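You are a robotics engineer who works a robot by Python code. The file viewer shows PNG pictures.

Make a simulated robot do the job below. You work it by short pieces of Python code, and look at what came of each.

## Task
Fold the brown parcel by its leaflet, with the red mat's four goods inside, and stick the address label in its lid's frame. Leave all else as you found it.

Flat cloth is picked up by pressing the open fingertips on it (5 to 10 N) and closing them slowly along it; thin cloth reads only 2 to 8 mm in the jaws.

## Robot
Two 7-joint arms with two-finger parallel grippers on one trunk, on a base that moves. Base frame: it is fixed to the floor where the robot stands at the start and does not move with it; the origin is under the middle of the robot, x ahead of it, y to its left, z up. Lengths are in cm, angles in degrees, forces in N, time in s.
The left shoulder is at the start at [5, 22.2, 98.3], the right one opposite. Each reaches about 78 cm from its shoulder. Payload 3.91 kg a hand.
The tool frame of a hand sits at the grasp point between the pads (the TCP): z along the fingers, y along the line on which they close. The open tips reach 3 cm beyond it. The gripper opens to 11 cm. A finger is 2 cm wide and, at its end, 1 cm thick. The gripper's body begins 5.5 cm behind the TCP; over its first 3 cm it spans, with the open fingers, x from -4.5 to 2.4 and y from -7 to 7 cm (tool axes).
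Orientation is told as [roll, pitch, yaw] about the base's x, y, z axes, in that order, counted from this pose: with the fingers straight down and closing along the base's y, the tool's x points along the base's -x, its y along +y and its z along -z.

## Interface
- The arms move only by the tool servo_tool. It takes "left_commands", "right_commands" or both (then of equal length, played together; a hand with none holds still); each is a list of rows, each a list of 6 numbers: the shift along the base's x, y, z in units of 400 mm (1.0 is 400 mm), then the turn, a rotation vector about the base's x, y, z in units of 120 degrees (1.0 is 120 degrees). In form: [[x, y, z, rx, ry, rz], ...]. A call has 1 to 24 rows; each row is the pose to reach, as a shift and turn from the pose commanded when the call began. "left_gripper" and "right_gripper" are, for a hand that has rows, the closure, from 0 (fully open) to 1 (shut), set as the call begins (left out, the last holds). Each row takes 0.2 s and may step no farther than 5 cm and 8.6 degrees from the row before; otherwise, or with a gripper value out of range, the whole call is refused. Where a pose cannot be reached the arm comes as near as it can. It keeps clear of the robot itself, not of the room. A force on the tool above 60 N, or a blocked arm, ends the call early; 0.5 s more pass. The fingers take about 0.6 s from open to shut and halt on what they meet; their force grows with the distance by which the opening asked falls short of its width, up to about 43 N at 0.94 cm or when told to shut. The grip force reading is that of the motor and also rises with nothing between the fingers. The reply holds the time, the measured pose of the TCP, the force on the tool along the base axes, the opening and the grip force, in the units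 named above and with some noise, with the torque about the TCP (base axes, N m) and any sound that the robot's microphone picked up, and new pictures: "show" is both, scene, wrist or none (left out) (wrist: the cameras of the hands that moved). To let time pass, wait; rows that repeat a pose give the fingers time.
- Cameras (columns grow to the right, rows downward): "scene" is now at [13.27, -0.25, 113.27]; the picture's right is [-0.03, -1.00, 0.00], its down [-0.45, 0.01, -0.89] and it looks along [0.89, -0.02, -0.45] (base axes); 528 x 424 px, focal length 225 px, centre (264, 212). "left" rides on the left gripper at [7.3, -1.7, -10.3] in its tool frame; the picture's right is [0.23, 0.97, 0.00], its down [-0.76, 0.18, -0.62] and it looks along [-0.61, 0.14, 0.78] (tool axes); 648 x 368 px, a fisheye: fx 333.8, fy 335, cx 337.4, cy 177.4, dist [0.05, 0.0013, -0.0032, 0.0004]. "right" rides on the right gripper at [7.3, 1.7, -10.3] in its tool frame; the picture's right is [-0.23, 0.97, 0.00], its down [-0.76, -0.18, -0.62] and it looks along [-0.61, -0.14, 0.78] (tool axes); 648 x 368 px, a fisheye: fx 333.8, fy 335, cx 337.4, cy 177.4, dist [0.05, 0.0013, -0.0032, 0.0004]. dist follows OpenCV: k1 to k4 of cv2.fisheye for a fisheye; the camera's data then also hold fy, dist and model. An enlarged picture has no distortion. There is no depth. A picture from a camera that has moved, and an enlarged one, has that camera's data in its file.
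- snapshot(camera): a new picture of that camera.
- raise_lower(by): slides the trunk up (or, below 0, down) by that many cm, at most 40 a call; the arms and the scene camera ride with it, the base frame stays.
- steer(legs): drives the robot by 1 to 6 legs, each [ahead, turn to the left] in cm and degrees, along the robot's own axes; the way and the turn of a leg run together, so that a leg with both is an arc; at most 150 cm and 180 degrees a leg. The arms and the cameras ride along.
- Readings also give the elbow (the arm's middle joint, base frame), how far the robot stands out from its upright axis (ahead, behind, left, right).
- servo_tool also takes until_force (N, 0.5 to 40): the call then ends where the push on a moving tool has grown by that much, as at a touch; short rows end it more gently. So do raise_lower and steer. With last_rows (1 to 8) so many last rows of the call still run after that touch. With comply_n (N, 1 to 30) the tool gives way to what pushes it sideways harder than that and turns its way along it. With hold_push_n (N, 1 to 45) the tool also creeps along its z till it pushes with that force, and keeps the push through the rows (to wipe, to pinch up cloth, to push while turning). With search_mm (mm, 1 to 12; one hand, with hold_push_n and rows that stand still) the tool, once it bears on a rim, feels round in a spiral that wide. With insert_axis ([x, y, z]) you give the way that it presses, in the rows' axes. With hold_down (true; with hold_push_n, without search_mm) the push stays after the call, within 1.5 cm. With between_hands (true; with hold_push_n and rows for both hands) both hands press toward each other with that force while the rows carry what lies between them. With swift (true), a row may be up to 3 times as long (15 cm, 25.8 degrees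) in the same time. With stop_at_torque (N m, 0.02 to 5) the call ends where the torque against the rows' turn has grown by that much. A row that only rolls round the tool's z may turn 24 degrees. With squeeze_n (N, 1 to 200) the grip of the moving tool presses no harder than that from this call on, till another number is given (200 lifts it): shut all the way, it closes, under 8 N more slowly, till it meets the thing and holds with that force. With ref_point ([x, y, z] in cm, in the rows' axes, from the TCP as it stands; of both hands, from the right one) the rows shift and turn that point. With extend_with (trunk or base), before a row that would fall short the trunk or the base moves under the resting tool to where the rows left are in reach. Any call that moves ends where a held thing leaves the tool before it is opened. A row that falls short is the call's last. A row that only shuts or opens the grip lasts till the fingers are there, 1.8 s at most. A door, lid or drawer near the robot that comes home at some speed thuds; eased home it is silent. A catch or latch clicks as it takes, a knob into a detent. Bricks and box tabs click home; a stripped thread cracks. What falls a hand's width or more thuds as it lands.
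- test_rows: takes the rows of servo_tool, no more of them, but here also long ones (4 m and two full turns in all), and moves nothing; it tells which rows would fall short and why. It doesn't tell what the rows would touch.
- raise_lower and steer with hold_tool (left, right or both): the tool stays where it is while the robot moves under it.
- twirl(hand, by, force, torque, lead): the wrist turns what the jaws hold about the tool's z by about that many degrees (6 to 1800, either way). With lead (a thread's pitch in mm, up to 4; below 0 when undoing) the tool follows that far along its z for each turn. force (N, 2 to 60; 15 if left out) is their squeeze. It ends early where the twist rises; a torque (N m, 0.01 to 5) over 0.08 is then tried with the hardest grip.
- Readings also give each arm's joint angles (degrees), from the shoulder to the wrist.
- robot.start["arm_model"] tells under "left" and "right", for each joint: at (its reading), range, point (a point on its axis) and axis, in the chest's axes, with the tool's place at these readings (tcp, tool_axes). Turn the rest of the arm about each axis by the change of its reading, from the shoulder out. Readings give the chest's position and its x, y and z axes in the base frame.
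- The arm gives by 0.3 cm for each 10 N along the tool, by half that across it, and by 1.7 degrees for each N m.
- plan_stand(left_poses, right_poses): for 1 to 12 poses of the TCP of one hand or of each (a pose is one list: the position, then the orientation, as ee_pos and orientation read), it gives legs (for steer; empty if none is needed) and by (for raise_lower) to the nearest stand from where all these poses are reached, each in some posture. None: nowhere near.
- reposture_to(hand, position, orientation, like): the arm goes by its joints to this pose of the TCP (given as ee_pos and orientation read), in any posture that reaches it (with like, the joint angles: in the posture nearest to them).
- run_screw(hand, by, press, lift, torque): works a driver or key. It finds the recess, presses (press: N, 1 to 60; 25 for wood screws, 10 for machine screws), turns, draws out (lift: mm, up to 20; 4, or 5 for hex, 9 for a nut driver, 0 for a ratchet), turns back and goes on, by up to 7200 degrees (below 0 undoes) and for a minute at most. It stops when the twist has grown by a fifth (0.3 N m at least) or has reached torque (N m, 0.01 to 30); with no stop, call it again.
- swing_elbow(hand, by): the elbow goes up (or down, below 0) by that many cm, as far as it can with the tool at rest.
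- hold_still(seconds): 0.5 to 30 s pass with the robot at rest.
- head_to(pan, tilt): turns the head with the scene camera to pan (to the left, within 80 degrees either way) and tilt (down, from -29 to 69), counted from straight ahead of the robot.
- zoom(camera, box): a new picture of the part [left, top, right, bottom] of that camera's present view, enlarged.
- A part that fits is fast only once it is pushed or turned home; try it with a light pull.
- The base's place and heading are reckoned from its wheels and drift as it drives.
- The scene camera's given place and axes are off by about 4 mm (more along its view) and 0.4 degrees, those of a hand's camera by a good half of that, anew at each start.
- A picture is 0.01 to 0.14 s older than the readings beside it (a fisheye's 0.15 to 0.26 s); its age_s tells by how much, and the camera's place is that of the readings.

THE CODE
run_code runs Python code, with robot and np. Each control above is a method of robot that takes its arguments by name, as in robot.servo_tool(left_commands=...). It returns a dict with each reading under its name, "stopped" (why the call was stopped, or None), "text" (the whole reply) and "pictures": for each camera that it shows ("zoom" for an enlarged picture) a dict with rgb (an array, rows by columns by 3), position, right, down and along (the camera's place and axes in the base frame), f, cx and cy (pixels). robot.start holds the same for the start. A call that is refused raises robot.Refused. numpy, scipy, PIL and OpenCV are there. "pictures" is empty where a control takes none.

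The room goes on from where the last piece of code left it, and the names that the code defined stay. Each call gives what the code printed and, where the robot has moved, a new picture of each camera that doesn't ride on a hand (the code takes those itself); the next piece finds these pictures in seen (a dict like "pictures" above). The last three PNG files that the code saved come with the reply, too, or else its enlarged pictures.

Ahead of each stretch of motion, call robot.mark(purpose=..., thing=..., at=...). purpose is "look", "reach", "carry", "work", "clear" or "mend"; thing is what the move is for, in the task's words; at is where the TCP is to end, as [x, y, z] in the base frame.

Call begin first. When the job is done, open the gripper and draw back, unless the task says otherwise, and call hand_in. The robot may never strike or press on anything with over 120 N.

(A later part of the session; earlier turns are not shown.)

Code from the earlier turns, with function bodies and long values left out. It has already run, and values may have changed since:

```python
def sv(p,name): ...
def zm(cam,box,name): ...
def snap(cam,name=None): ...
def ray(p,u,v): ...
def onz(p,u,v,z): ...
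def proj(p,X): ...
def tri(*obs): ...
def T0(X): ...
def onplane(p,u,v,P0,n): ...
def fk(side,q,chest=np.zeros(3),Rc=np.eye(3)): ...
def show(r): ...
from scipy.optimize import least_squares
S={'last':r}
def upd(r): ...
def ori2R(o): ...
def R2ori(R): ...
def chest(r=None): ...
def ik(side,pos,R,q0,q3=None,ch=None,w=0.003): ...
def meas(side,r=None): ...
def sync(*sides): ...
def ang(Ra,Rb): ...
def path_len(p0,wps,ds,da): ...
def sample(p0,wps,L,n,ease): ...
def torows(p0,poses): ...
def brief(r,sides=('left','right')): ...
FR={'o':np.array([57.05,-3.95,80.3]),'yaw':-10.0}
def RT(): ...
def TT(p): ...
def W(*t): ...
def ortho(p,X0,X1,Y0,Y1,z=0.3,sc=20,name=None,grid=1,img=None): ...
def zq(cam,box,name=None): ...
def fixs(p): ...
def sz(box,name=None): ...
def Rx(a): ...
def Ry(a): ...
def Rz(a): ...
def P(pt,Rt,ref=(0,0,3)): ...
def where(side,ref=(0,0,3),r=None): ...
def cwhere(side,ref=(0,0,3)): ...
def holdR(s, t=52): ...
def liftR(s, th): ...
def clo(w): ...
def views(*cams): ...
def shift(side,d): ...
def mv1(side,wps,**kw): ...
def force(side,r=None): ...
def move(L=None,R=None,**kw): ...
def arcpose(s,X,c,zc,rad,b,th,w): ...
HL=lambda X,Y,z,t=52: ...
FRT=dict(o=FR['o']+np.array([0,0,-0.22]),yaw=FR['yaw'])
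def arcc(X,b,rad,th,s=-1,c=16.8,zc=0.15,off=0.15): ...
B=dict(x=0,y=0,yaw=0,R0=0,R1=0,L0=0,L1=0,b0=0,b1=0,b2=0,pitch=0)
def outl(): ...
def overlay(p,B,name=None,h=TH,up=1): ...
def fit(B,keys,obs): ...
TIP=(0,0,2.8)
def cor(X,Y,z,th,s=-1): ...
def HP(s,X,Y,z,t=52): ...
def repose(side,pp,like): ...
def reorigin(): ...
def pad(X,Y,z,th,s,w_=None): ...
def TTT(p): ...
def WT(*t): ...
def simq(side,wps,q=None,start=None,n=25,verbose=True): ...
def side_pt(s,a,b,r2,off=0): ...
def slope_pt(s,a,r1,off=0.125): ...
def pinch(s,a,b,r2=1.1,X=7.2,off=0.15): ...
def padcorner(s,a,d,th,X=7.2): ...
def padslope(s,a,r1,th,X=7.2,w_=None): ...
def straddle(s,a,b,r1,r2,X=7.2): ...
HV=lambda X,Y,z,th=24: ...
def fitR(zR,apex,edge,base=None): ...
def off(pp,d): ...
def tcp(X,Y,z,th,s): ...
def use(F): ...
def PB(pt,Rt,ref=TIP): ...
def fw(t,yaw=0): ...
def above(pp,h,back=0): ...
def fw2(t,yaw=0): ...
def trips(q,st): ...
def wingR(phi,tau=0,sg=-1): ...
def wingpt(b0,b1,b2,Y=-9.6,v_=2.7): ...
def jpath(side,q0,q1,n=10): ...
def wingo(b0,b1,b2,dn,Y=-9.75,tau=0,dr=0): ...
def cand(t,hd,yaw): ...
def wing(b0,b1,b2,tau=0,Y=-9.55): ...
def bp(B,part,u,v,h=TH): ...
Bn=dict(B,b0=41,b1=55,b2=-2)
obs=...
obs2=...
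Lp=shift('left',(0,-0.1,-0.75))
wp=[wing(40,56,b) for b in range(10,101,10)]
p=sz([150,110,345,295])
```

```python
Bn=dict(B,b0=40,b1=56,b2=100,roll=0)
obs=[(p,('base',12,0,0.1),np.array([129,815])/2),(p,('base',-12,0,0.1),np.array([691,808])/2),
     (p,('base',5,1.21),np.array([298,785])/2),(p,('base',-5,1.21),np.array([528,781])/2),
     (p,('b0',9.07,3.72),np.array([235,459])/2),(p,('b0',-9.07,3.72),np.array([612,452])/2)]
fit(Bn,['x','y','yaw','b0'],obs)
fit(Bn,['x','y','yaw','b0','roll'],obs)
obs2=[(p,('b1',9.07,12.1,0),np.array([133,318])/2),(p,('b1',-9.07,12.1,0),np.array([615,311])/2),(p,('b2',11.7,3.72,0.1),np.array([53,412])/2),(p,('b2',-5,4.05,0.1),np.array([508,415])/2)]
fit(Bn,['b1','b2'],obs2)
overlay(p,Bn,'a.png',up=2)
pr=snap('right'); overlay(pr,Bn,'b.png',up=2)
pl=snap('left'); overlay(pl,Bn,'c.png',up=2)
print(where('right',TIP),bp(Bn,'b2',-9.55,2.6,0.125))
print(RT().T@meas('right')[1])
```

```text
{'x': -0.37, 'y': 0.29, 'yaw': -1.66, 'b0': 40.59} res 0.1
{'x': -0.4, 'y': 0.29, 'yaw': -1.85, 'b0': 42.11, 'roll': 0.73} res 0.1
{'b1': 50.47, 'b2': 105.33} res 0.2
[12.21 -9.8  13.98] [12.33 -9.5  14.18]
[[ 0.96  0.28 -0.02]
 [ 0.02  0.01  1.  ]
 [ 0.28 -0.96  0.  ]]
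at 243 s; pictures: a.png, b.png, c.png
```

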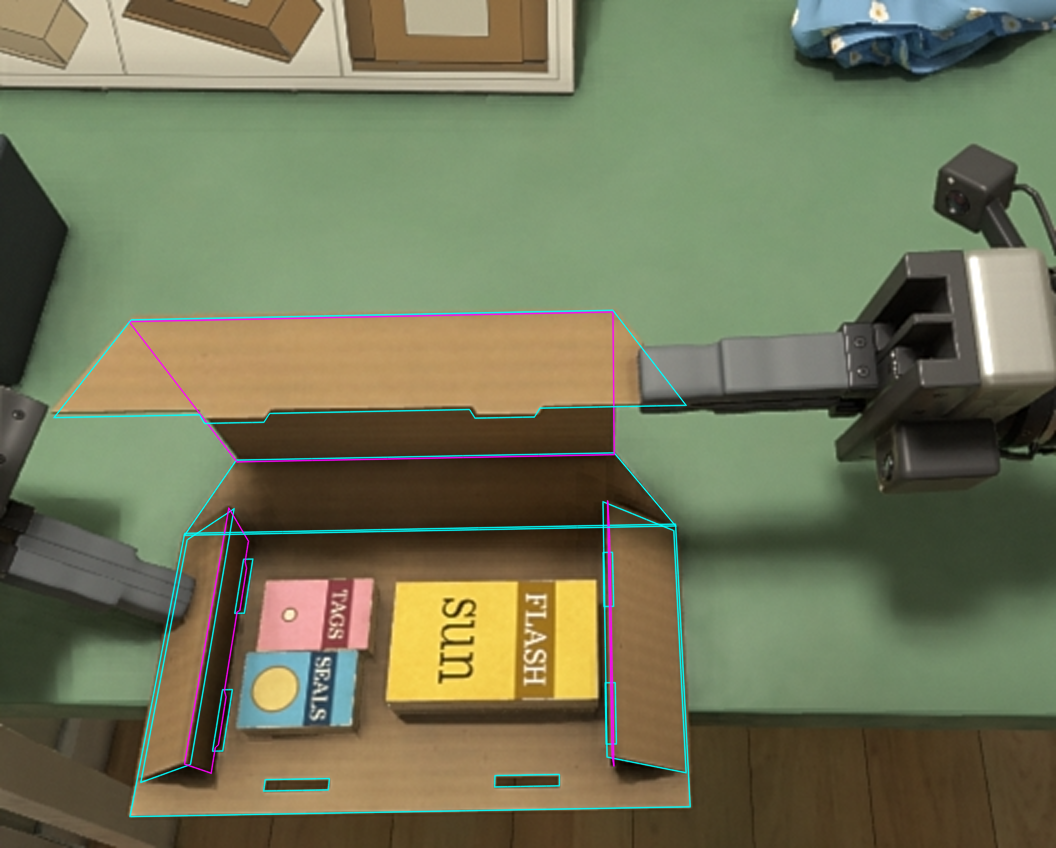

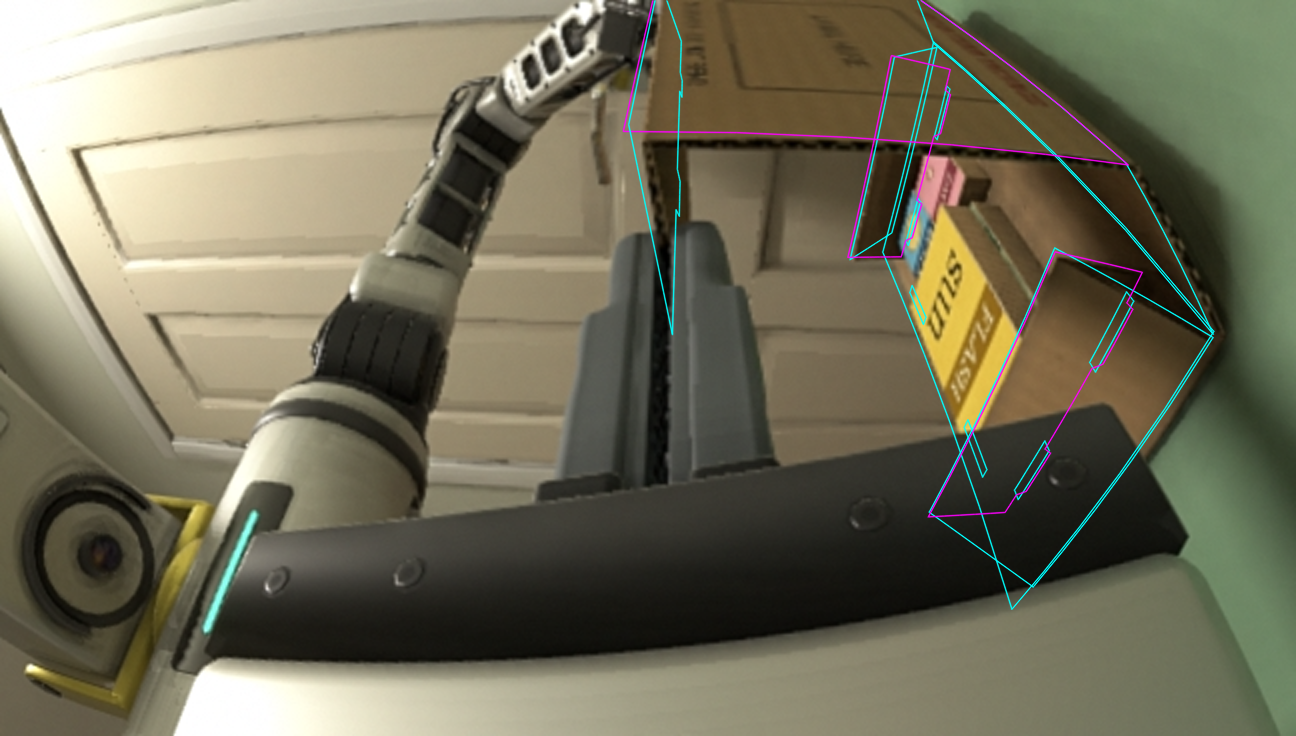

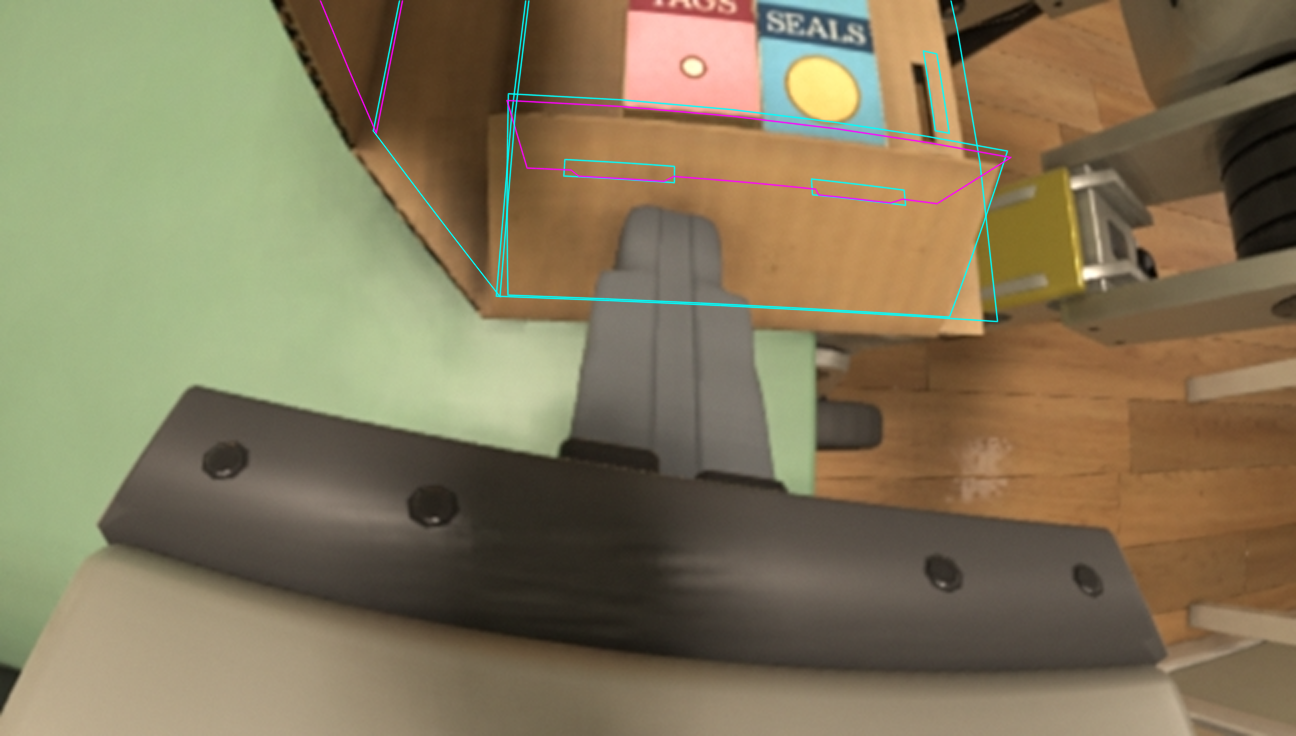

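```python
from scipy.spatial.transform import Rotation as Rot_
B.update(x=-0.37,y=0.29,yaw=-1.66); reorigin(); FRB=dict(FR)
GP=dict(Y=-9.9,v=2.6,dn=-2.2,dr=0.)
def wing2(b0,b1,b2,d=(0,0,0)):
    ph=np.radians(b0+b1+b2); er=np.array([np.cos(ph),0,np.sin(ph)]); n=np.array([-np.sin(ph),0,np.cos(ph)])
    Rr=Rot_.from_rotvec(np.radians(GP['dn']*n+GP['dr']*er)).as_matrix()
    return P(wingpt(b0,b1,b2,GP['Y'],GP['v'])+np.array(d,float),Rr@wingR(b0+b1+b2),TIP)
def solve_b():
    t=where('right',TIP); x=RT().T@meas('right')[1][:,0]; ph=np.degrees(np.arctan2(-x[2],-x[0]))%360
    s=least_squares(lambda b:(wingpt(b[0],b[1],ph-b[0]-b[1],-9.9,GP['v'])-t)[[0,2]],[50,55])
    return s.x.round(1),round(ph-s.x.sum(),1),t.round(2)
def wrench(side):
    r=S['last']; 
    return r
print(solve_b())
wp=[wing2(40,54,b) for b in (110,120,130,140,150,160,164)]
robot.mark(purpose='work',thing="brown parcel's front flap",at=list(map(float,wp[-1][0])))
r=move(R=wp,da=7.5,hold=1)
print(force('left'),force('right'),solve_b())
p=sz([150,110,345,295])
overlay(p,dict(B,b0=40,b1=54,b2=164),'a.png',up=2)
pr=snap('right'); overlay(pr,dict(B,b0=40,b1=54,b2=164),'b.png',up=2)
```

```text
(array([42.1, 51.2]), np.float64(102.7), array([12.87, -9.72, 13.98]))
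t 245.9 stopped: None
  right T [ 14.83 -12.69  12.19] ori [-79.2, 77.2, -178.6] F [-0.1 -0.3 -3.1] M [-0.81, 0.27, -0.12] w 0.17 g 43.1 elb [ -8. -49.  15.] q [ 12.  43. -39. 110. -52.  50. -76.]
  >> right joints allow a turn about the tool's z of: [330.0, -110.0]
  >> stops so far: 1, the hardest at 84 N
[-0.85  3.31 21.5 ] [-0.15 -0.33 -3.1 ] (array([40.3, 53.3]), np.float64(163.9), array([14.82, -9.89, 12.07]))
at 246 s; pictures: scene, a.png, b.png
```

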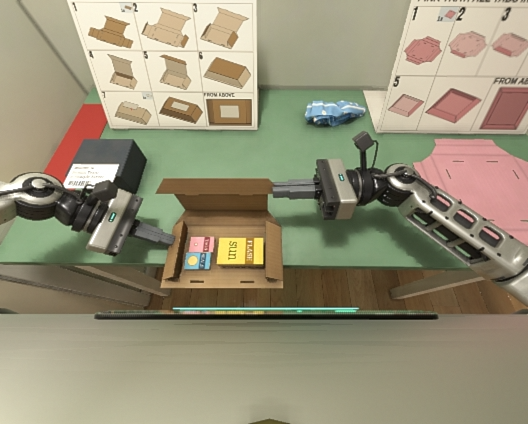

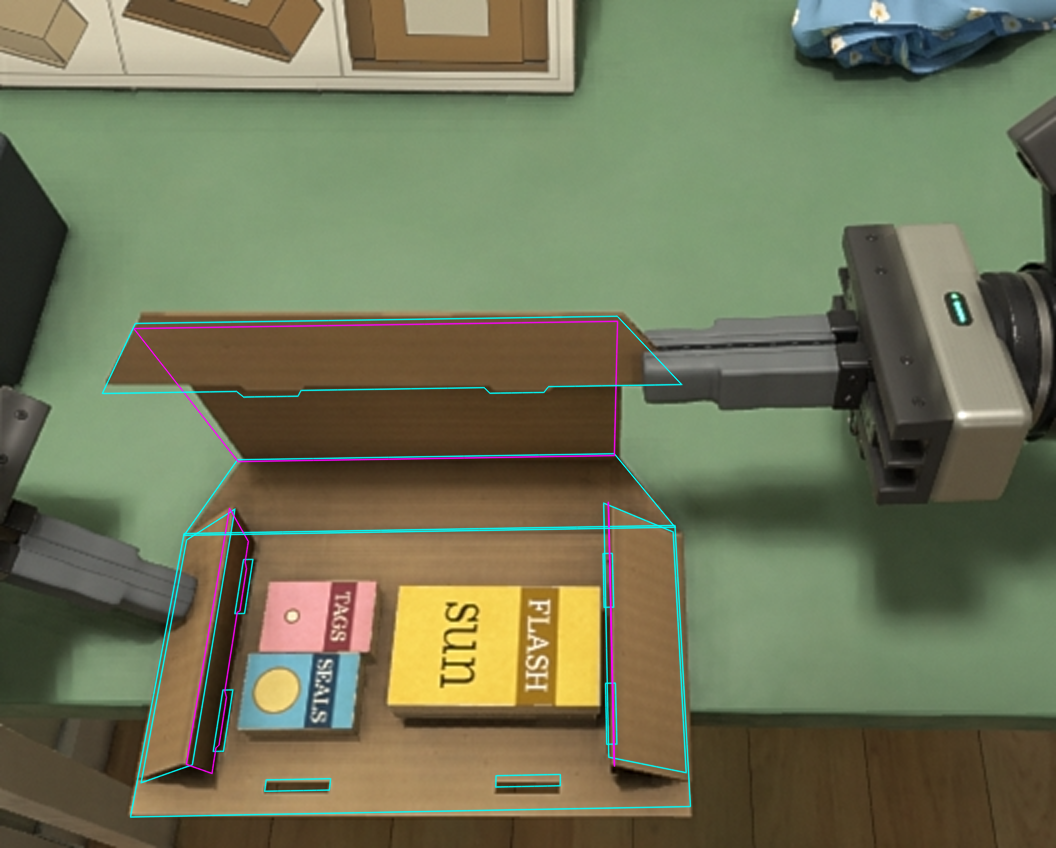

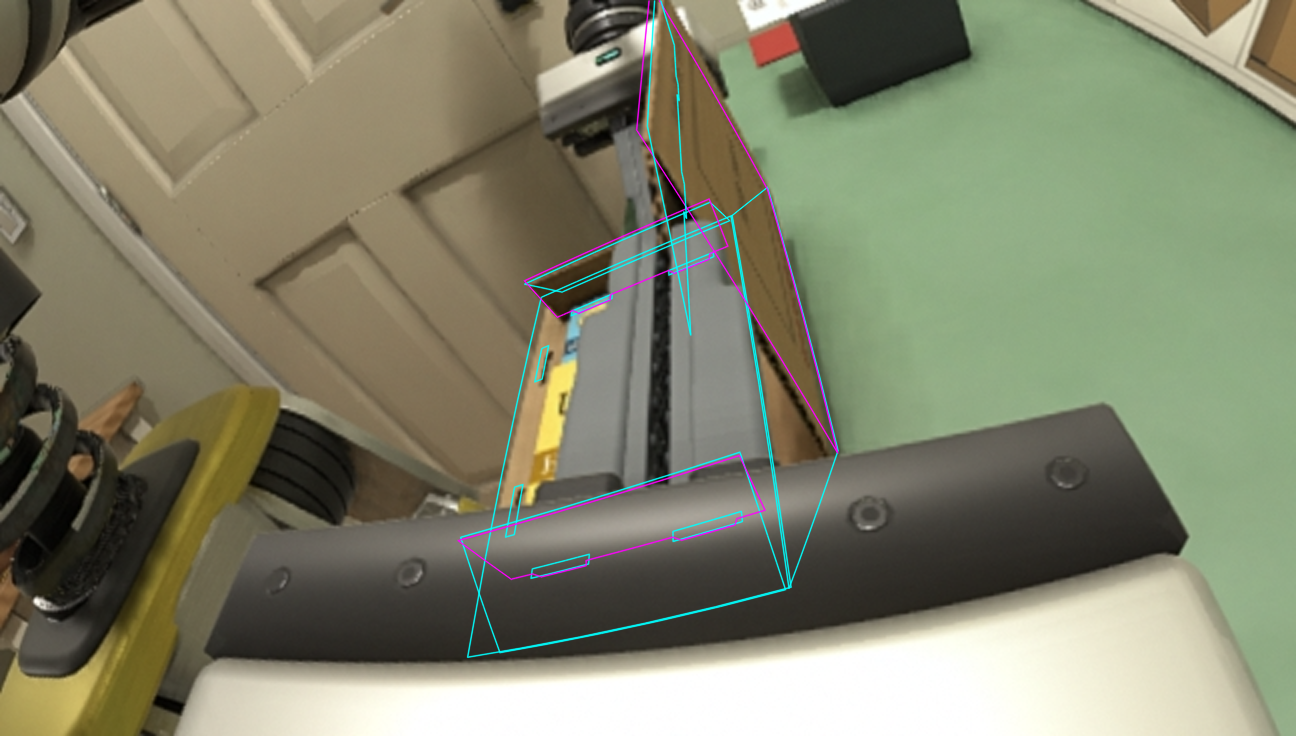

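```python
Bn=dict(B,b0=40,b1=54,b2=164)
obs=[(p,('base',12,0,0.1),np.array([130,815])/2),(p,('base',-12,0,0.1),np.array([691,817])/2),
     (p,('base',5,1.21),np.array([298,787])/2),(p,('base',-5,1.21),np.array([529,786])/2),
     (p,('b0',9.07,3.72),np.array([241,461])/2),(p,('b0',-9.07,3.72),np.array([620,458])/2)]
fit(Bn,['x','y','yaw','b0'],obs)
B.update(x=Bn['x'],y=Bn['y'],yaw=Bn['yaw']); reorigin(); FRB=dict(FR)
print(FR,FRT)
for Y in (-22,-12,0,12): print('edge',TT(WT(0,0,0)+ (WT(0,1,0)-WT(0,0,0))*(Y+TTT(W(0,0,0))[1])).round(2))
print(solve_b())
GP.update(dn=-3.0,dr=0.0)
path=[(40,56,150),(42,61,132),(46,66,115),(52,71,100),(60,74,90),(66,75,86)]
wp=[wing2(*b) for b in path]
move(R=wp+[wing2(78,74,86),wing2(90,70,88)],test=True,da=8)
robot.mark(purpose='work',thing="brown parcel's lid and back wall",at=list(map(float,wp[-1][0])))
r=move(R=wp,da=7.5,hold=1)
print(force('left'),force('right'),solve_b())
p=sz([150,110,345,295])
overlay(p,dict(B,b0=66,b1=75,b2=86),'a.png',up=2)
pr=snap('right'); overlay(pr,dict(B,b0=66,b1=75,b2=86),'b.png',up=2)
pl=snap('left'); overlay(pl,dict(B,b0=66,b1=75,b2=86),'c.png',up=2)
```

```text
{'x': -0.17, 'y': -0.0, 'yaw': -0.97, 'b0': 42.26} res 0.09
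{'o': array([49.91, -5.71, 80.28]), 'yaw': np.float64(-10.26221674855288)} {'o': array([56.72, -4.09, 80.28]), 'yaw': -10.0}
edge [  6.53 -21.97   0.  ]
edge [  6.48 -11.97   0.  ]
edge [6.43 0.03 0.  ]
edge [ 6.37 12.03  0.  ]
(array([40. , 52.1]), np.float64(165.4), array([15.15, -9.63, 12.07]))
every row is in reach
t 247.8 stopped: None
  right T [  4.01 -12.67   9.5 ] ori [-88.1, 46.2, 171.3] F [ 3.2  2.8 -2.1] M [-0.12, 0.14, -0.96] w 0.19 g 43.1 elb [-14. -53.  18.] q [ -6.  53. -43. 123. -46.  39. -63.]
  >> right joints allow a turn about the tool's z of: [320.0, -130.0]
  >> stops so far: 1, the hardest at 84 N
[-2.81  0.91  7.9 ] [ 3.25  2.82 -2.1 ] (array([63.1, 76.3]), np.float64(86.8), array([ 4.  , -9.87,  9.44]))
at 248 s; pictures: scene, a.png, b.png, c.png
```

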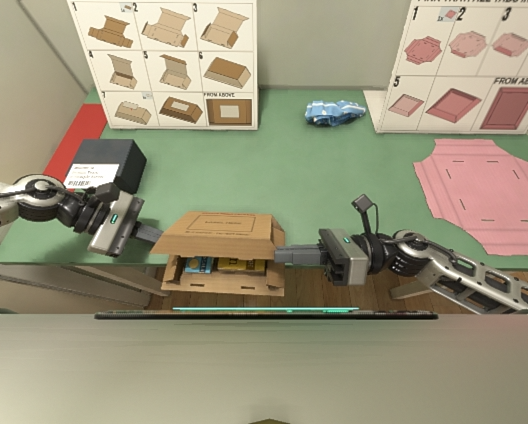

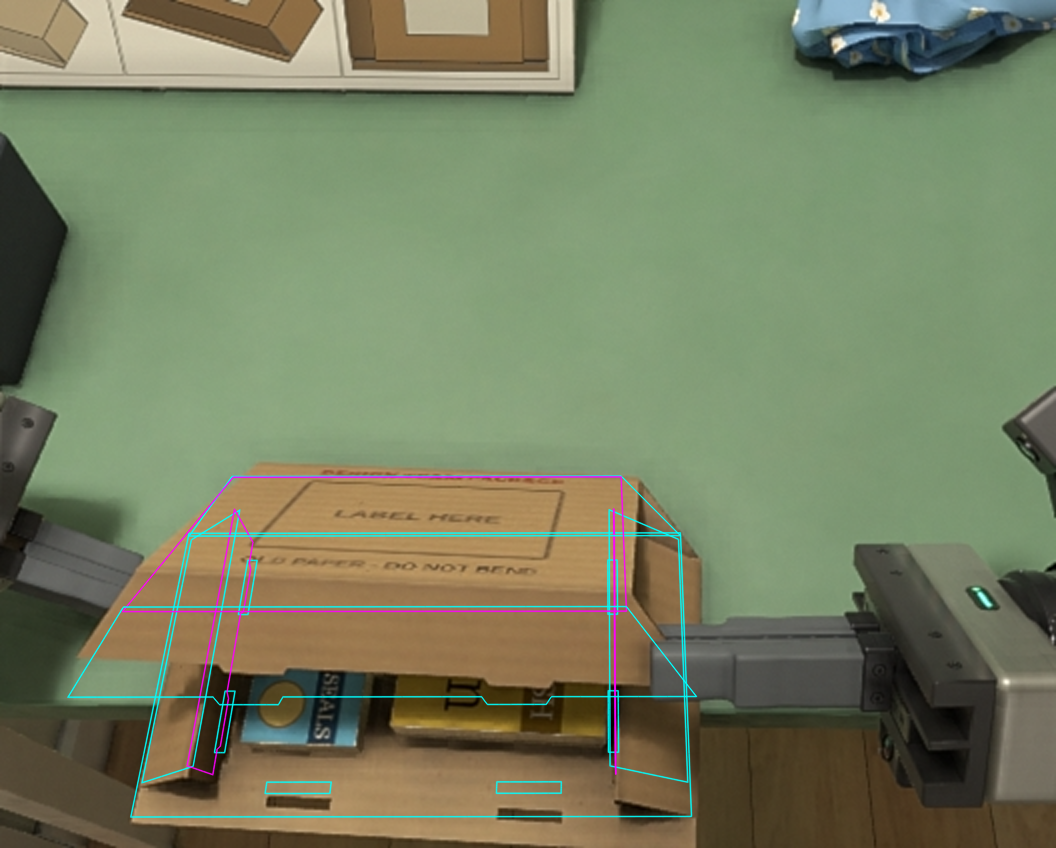

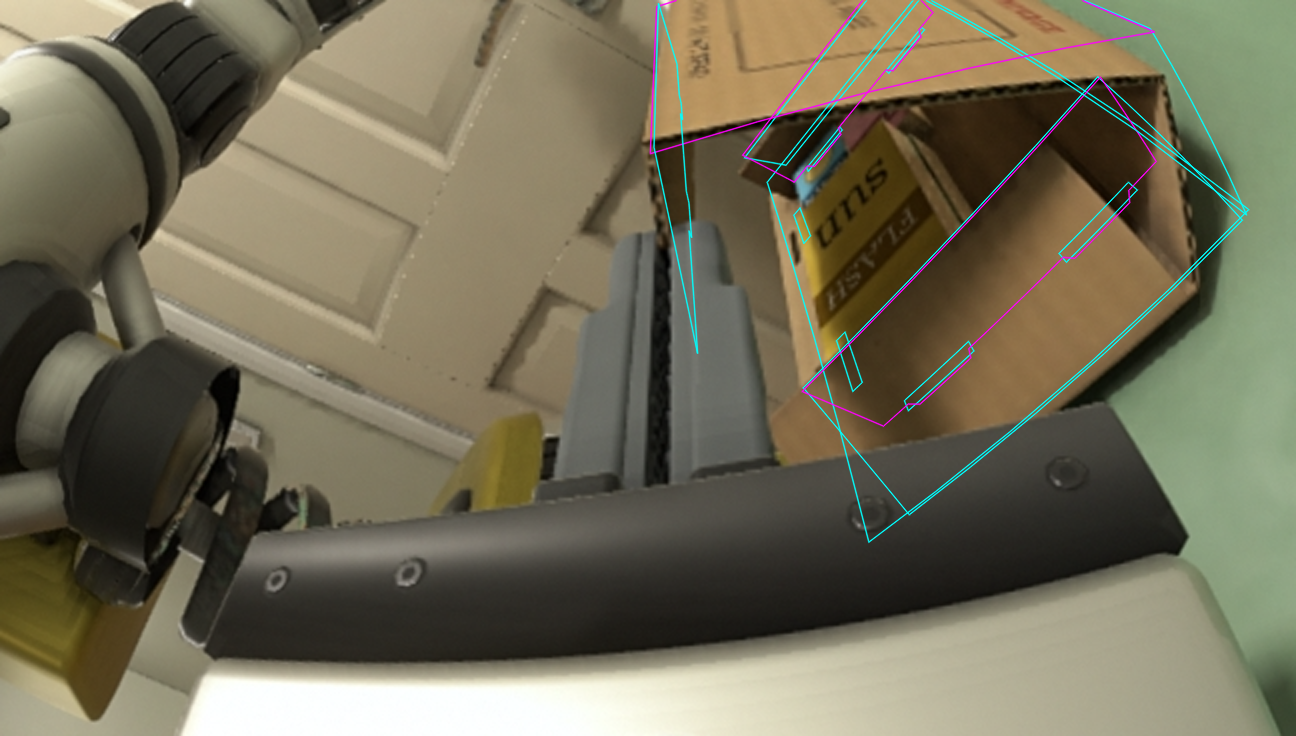

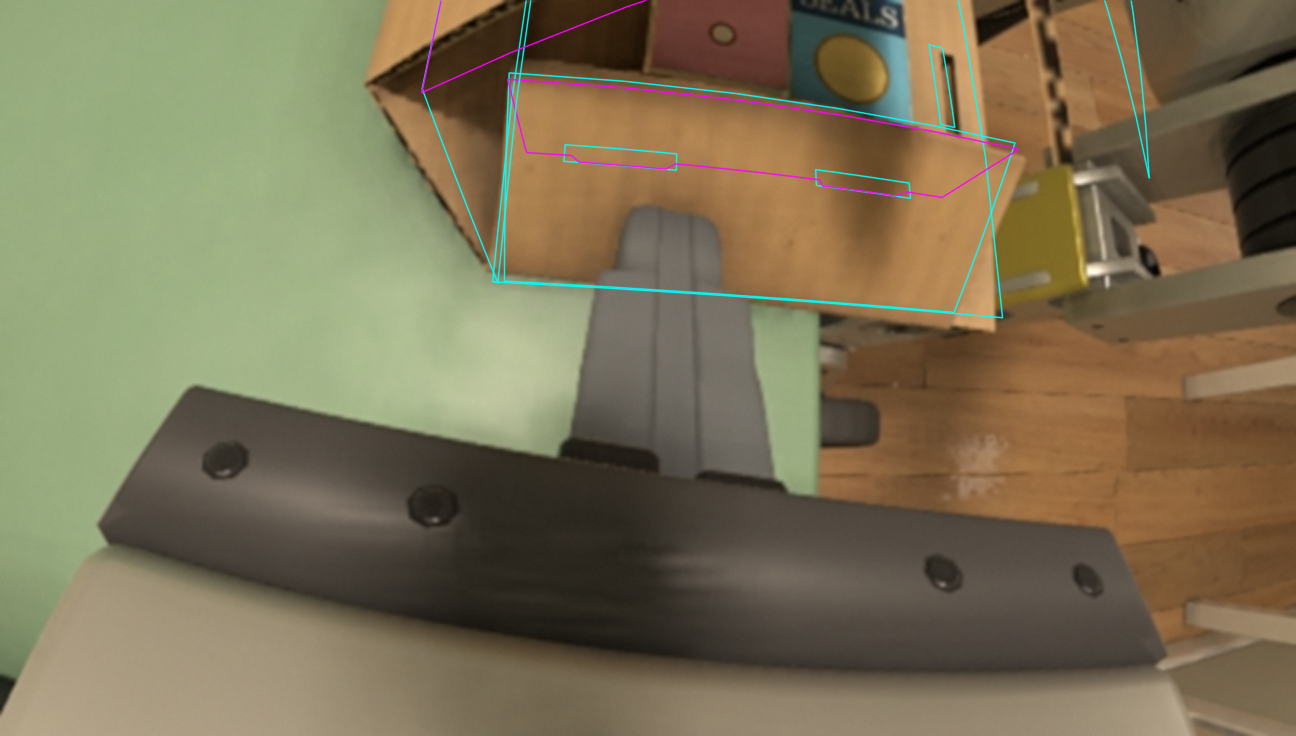

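```python
Bn=dict(B,b0=55,b1=80,b2=86,roll=0,pitch=0)
obs=[(p,('base',12,0,0.1),np.array([131,822])/2),(p,('base',-12,0,0.1),np.array([694,847])/2),
     (p,('base',5,1.21),np.array([298,803])/2),(p,('base',-5,1.21),np.array([530,814])/2),
     (p,('base',-12,13.3,0.1),np.array([700,560])/2),
     (p,('b0',9.07,3.72,0),np.array([256,463])/2),(p,('b0',-9.07,3.72,0),np.array([640,478])/2),
     (pr,('base',-12,13.3,0.1),np.array([1197,290])/2),(pr,('b0',-9.07,3.72,0.1),np.array([1162,80])/2),
     (pr,('b1',-9.07,12.1,0.1),np.array([648,145])/2),(pr,('R0',13.05,4.78,0.1),np.array([1050,146])/2),
     (p,('b2',11.7,3.72,0.1),np.array([79,657])/2),(p,('b2',-5,4.05,0.1),np.array([517,686])/2)]
fit(Bn,['x','y','yaw','b0','b1','b2'],obs)
B6=dict(Bn)
fit(Bn,['x','y','yaw','b0','b1','b2','roll','pitch'],obs)
overlay(p,Bn,'a.png',up=2); overlay(pr,Bn,'b.png',up=2); overlay(pl,Bn,'c.png',up=2)
print(where('right',TIP),bp(Bn,'b2',-9.9,2.6,0.125),where('left',TIP))
print(RT().T@meas('right')[1])
# table edge
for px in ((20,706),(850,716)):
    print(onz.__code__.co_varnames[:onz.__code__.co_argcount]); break
```

```text
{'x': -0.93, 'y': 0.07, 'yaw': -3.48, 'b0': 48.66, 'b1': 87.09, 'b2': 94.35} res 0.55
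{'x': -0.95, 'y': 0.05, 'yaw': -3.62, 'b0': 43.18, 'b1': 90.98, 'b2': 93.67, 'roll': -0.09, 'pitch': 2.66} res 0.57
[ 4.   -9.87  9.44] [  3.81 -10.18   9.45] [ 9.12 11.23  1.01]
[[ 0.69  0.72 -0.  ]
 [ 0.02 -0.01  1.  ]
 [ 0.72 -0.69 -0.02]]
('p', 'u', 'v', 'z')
at 248 s; pictures: a.png, b.png, c.png
```

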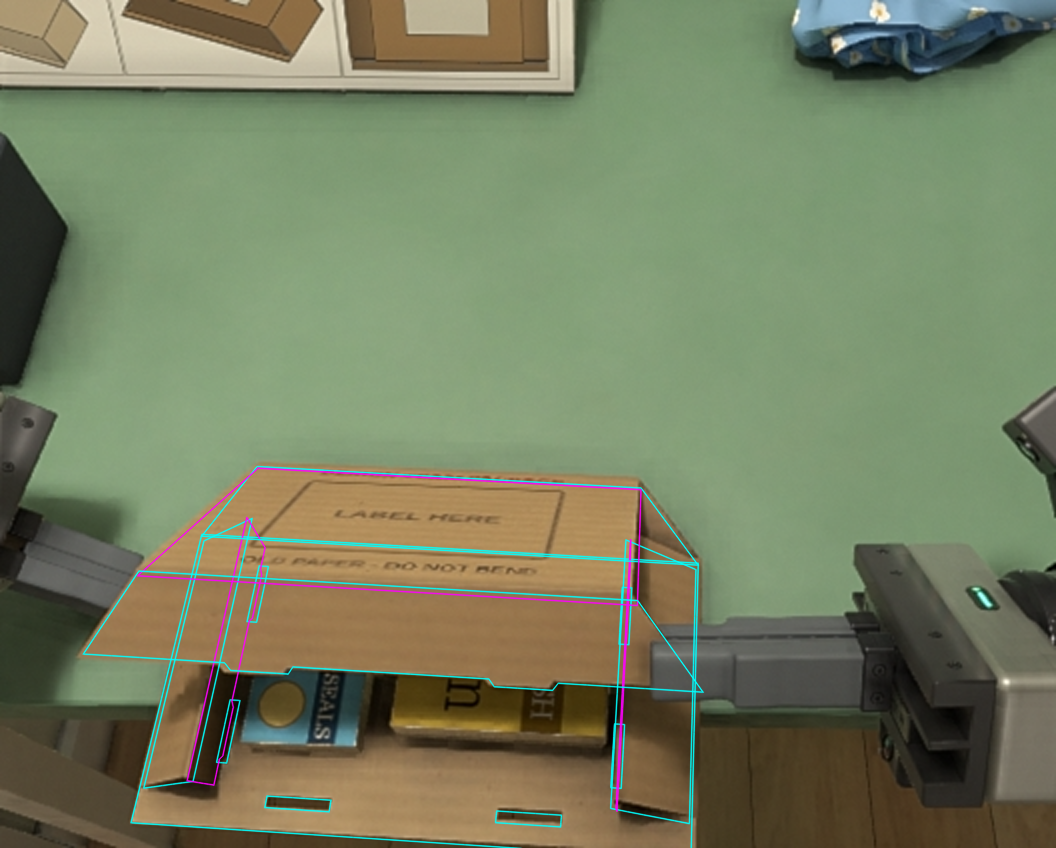

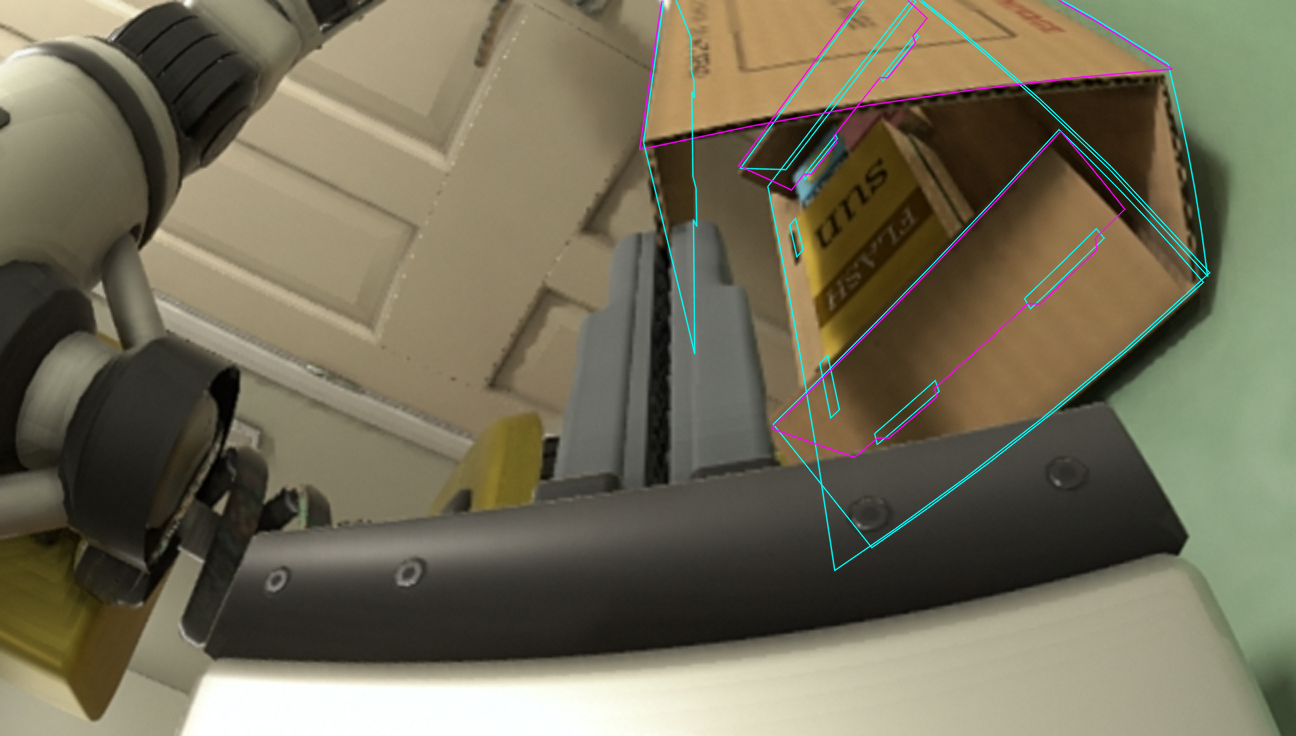

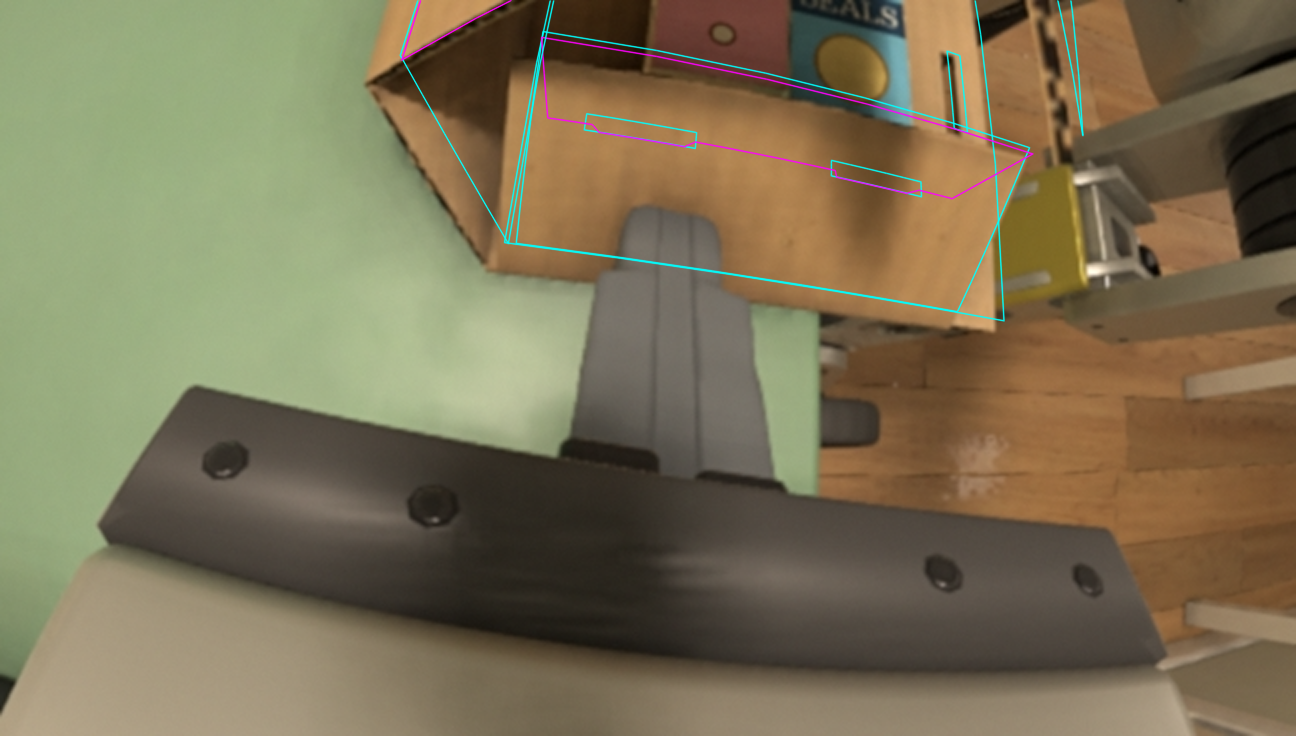

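```python
B.update(x=-0.93,y=0.07,yaw=-3.5); reorigin(); FRB=dict(FR)
print(solve_b(),cwhere('right',TIP),where('left',TIP))
def wing3(b0,b1,phi,Y=-9.5,rv=(-1.5,0,5.5),d=(0,0,0)):
    Rr=Rot_.from_rotvec(np.radians(rv)).as_matrix()
    return P(wingpt(b0,b1,phi-b0-b1,Y,GP['v'])+np.array(d,float),Rr@wingR(phi),TIP)
def sf(): print('L',force('left'),'R',force('right'),solve_b())
Lp=shift('left',(0,-0.3,-0.5))
robot.mark(purpose='work',thing="brown parcel's floor (hold it down)",at=list(map(float,Lp[0])))
move(L=Lp,n=2,quiet=True); sf()
wp=[wing3(48,97,227),wing3(50,105,228),wing3(56,103,228),wing3(66,94,230)]
move(R=wp,test=True)
robot.mark(purpose='work',thing="brown parcel's lid and back wall",at=list(map(float,wp[-1][0])))
r=move(R=wp,ds=1.0,hold=2); sf()
def look3(Bn,box=[150,140,345,325]):
    global p,pr,pl
    p=sz(box); overlay(p,Bn,'a.png',up=2)
    pr=snap('right'); overlay(pr,Bn,'b.png',up=2)
    pl=snap('left'); overlay(pl,Bn,'c.png',up=2)
look3(dict(B,b0=64,b1=96,b2=70))
```

```text
(array([45.6, 89.5]), np.float64(91.2), array([ 5.53, -9.62,  9.44])) [ 5.17 -9.67  9.24] [ 9.35 11.75  1.01]
L [-2.54  6.17 16.1 ] R [ 3.28  0.49 -1.5 ] (array([47.4, 87.7]), np.float64(91.2), array([ 5.44, -9.6 ,  9.51]))
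every row is in reach
t 250.4 stopped: None
  right T [  2.39 -12.49   5.9 ] ori [-89.6, 49.2, 169.9] F [ 5.4 -1.6 -1.7] M [-0.13, 0.14, -1.12] w 0.23 g 43.0 elb [-12. -53.  16.] q [-15.  50. -42. 119. -46.  41. -76.]
  >> right joints allow a turn about the tool's z of: [180.0, -100.0]
  >> stops so far: 1, the hardest at 84 N
L [-3.96  2.74 15.5 ] R [ 5.43 -1.55 -1.7 ] (array([60.1, 98. ]), np.float64(71.1), array([ 2.23, -9.69,  5.89]))
at 250 s; pictures: scene, a.png, b.png, c.png
```

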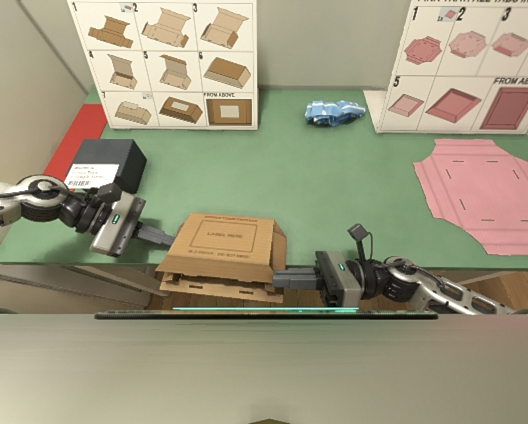

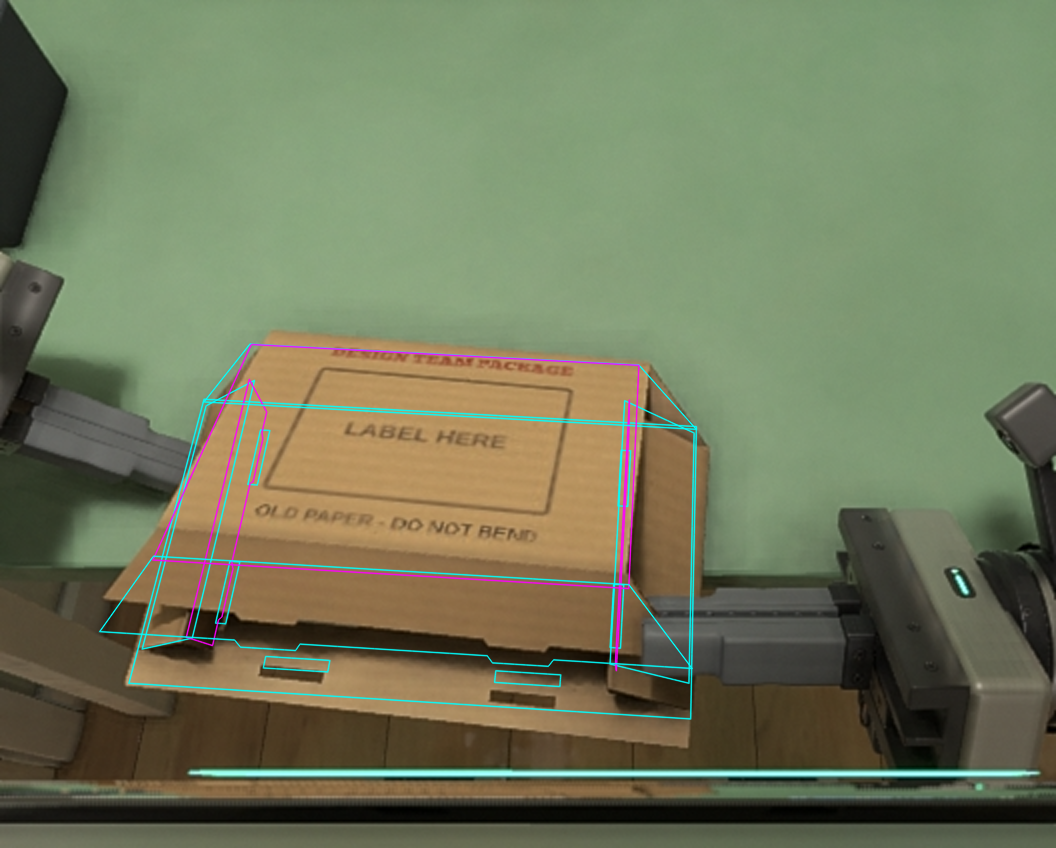

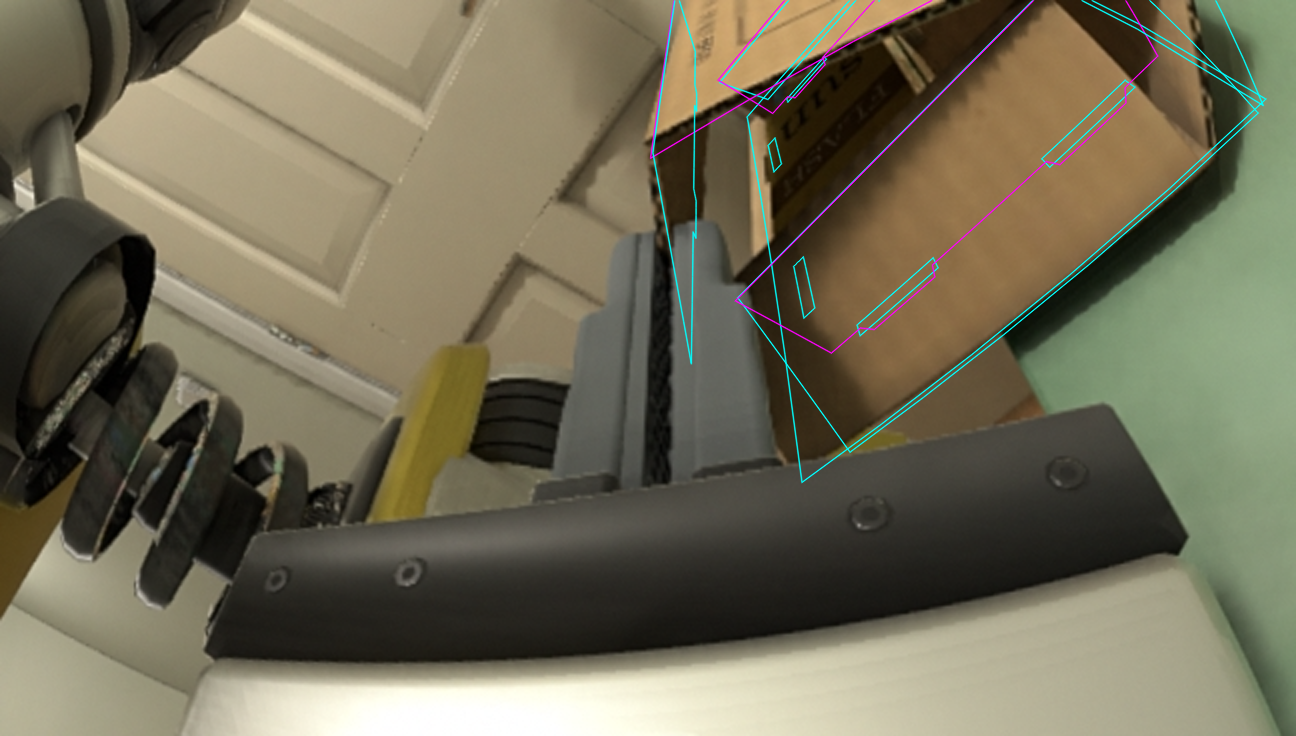

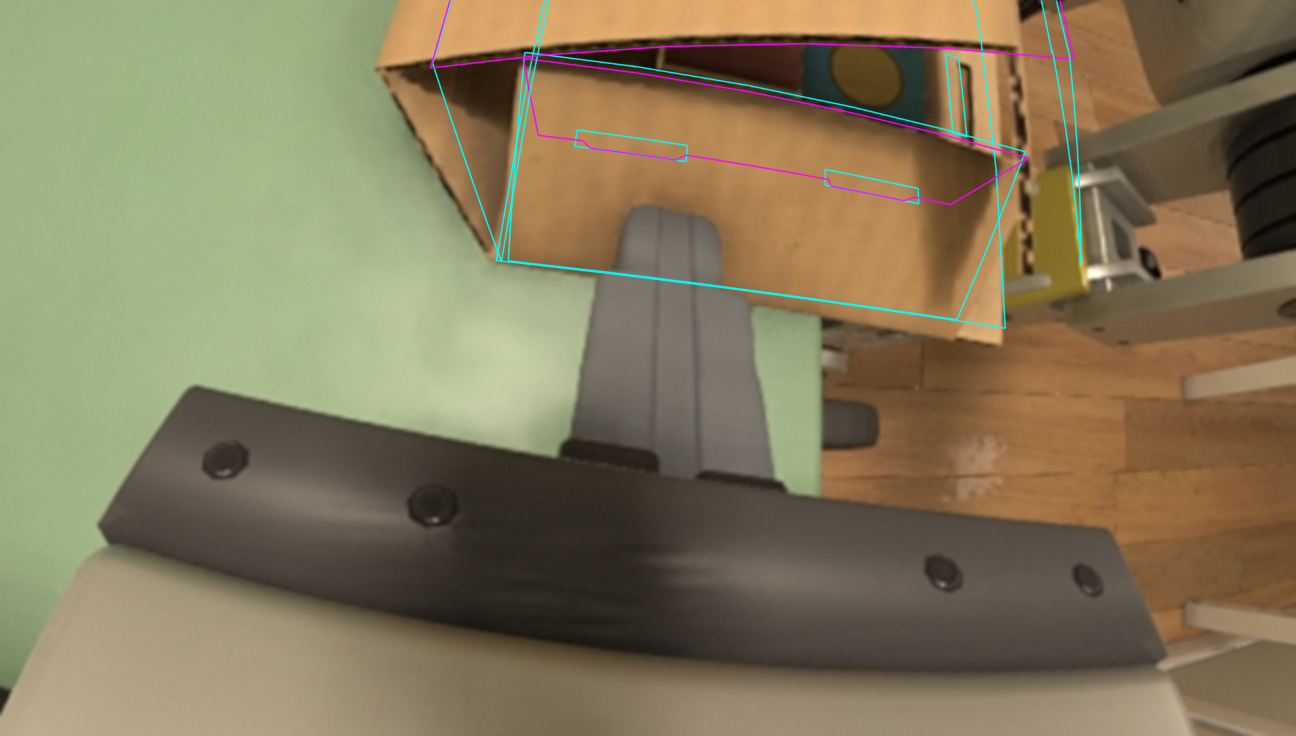

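```python
Bn=dict(B,b0=50,b1=108,b2=70,roll=0,pitch=0)
obs=[(p,('base',12,0,0.1),np.array([125,685])/2),(p,('base',-12,0,0.1),np.array([688,748])/2),
     (p,('base',5,1.21),np.array([291,675])/2),(p,('base',-5,1.21),np.array([523,699])/2),
     (p,('base',-12,13.3,0.1),np.array([709,447])/2),
     (p,('b0',9.07,3.72,0),np.array([269,331])/2),(p,('b0',-9.07,3.72,0),np.array([648,364])/2),
     (p,('b1',9.07,12.1,0),np.array([160,527])/2),(p,('b1',-9.07,12.1,0),np.array([629,574])/2),
     (p,('b2',11.7,3.72,0.1),np.array([103,598])/2),(p,('b2',-5,4.05,0.1),np.array([516,650])/2)]
fit(Bn,['x','y','yaw','b0','b1','b2'],obs)
B6=dict(Bn)
Bm=dict(Bn); fit(Bm,['x','y','yaw','b0','b1','b2','roll','pitch'],obs)
overlay(p,Bn,'a.png',up=2); overlay(pr,Bn,'b.png',up=2); overlay(pl,Bn,'c.png',up=2)
print(where('right',TIP),bp(Bn,'b2',-9.7,2.6,0.125),where('left',TIP))
print(RT().T@meas('right')[1])
for px in ((20,566),(100,567),(760,575),(820,576)):
    q=onz(p,px[0]/2,px[1]/2,80.28); print(px,TT(q).round(2),TTT(q).round(2))
```

```text
{'x': -0.58, 'y': 0.17, 'yaw': -2.4, 'b0': 44.14, 'b1': 111.66, 'b2': 74.65} res 0.28
{'x': -0.65, 'y': 0.15, 'yaw': -2.63, 'b0': 40.71, 'b1': 114.54, 'b2': 74.69, 'roll': 0.93, 'pitch': 1.51} res 0.16
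[ 2.23 -9.69  5.89] [ 2.29 -9.66  5.67] [ 9.36 11.62  0.88]
[[ 0.65  0.76 -0.06]
 [ 0.04  0.04  1.  ]
 [ 0.76 -0.65 -0.  ]]
(20, 566) [ 4.73 18.41  0.  ] [-1.42 15.36  0.  ]
(100, 567) [ 4.91 14.78  0.  ] [-1.49 11.73  0.  ]
(760, 575) [  6.33 -15.03   0.  ] [ -2.03 -18.11   0.  ]
(820, 576) [  6.45 -17.73   0.  ] [ -2.09 -20.81   0.  ]
at 250 s; pictures: a.png, b.png, c.png
```

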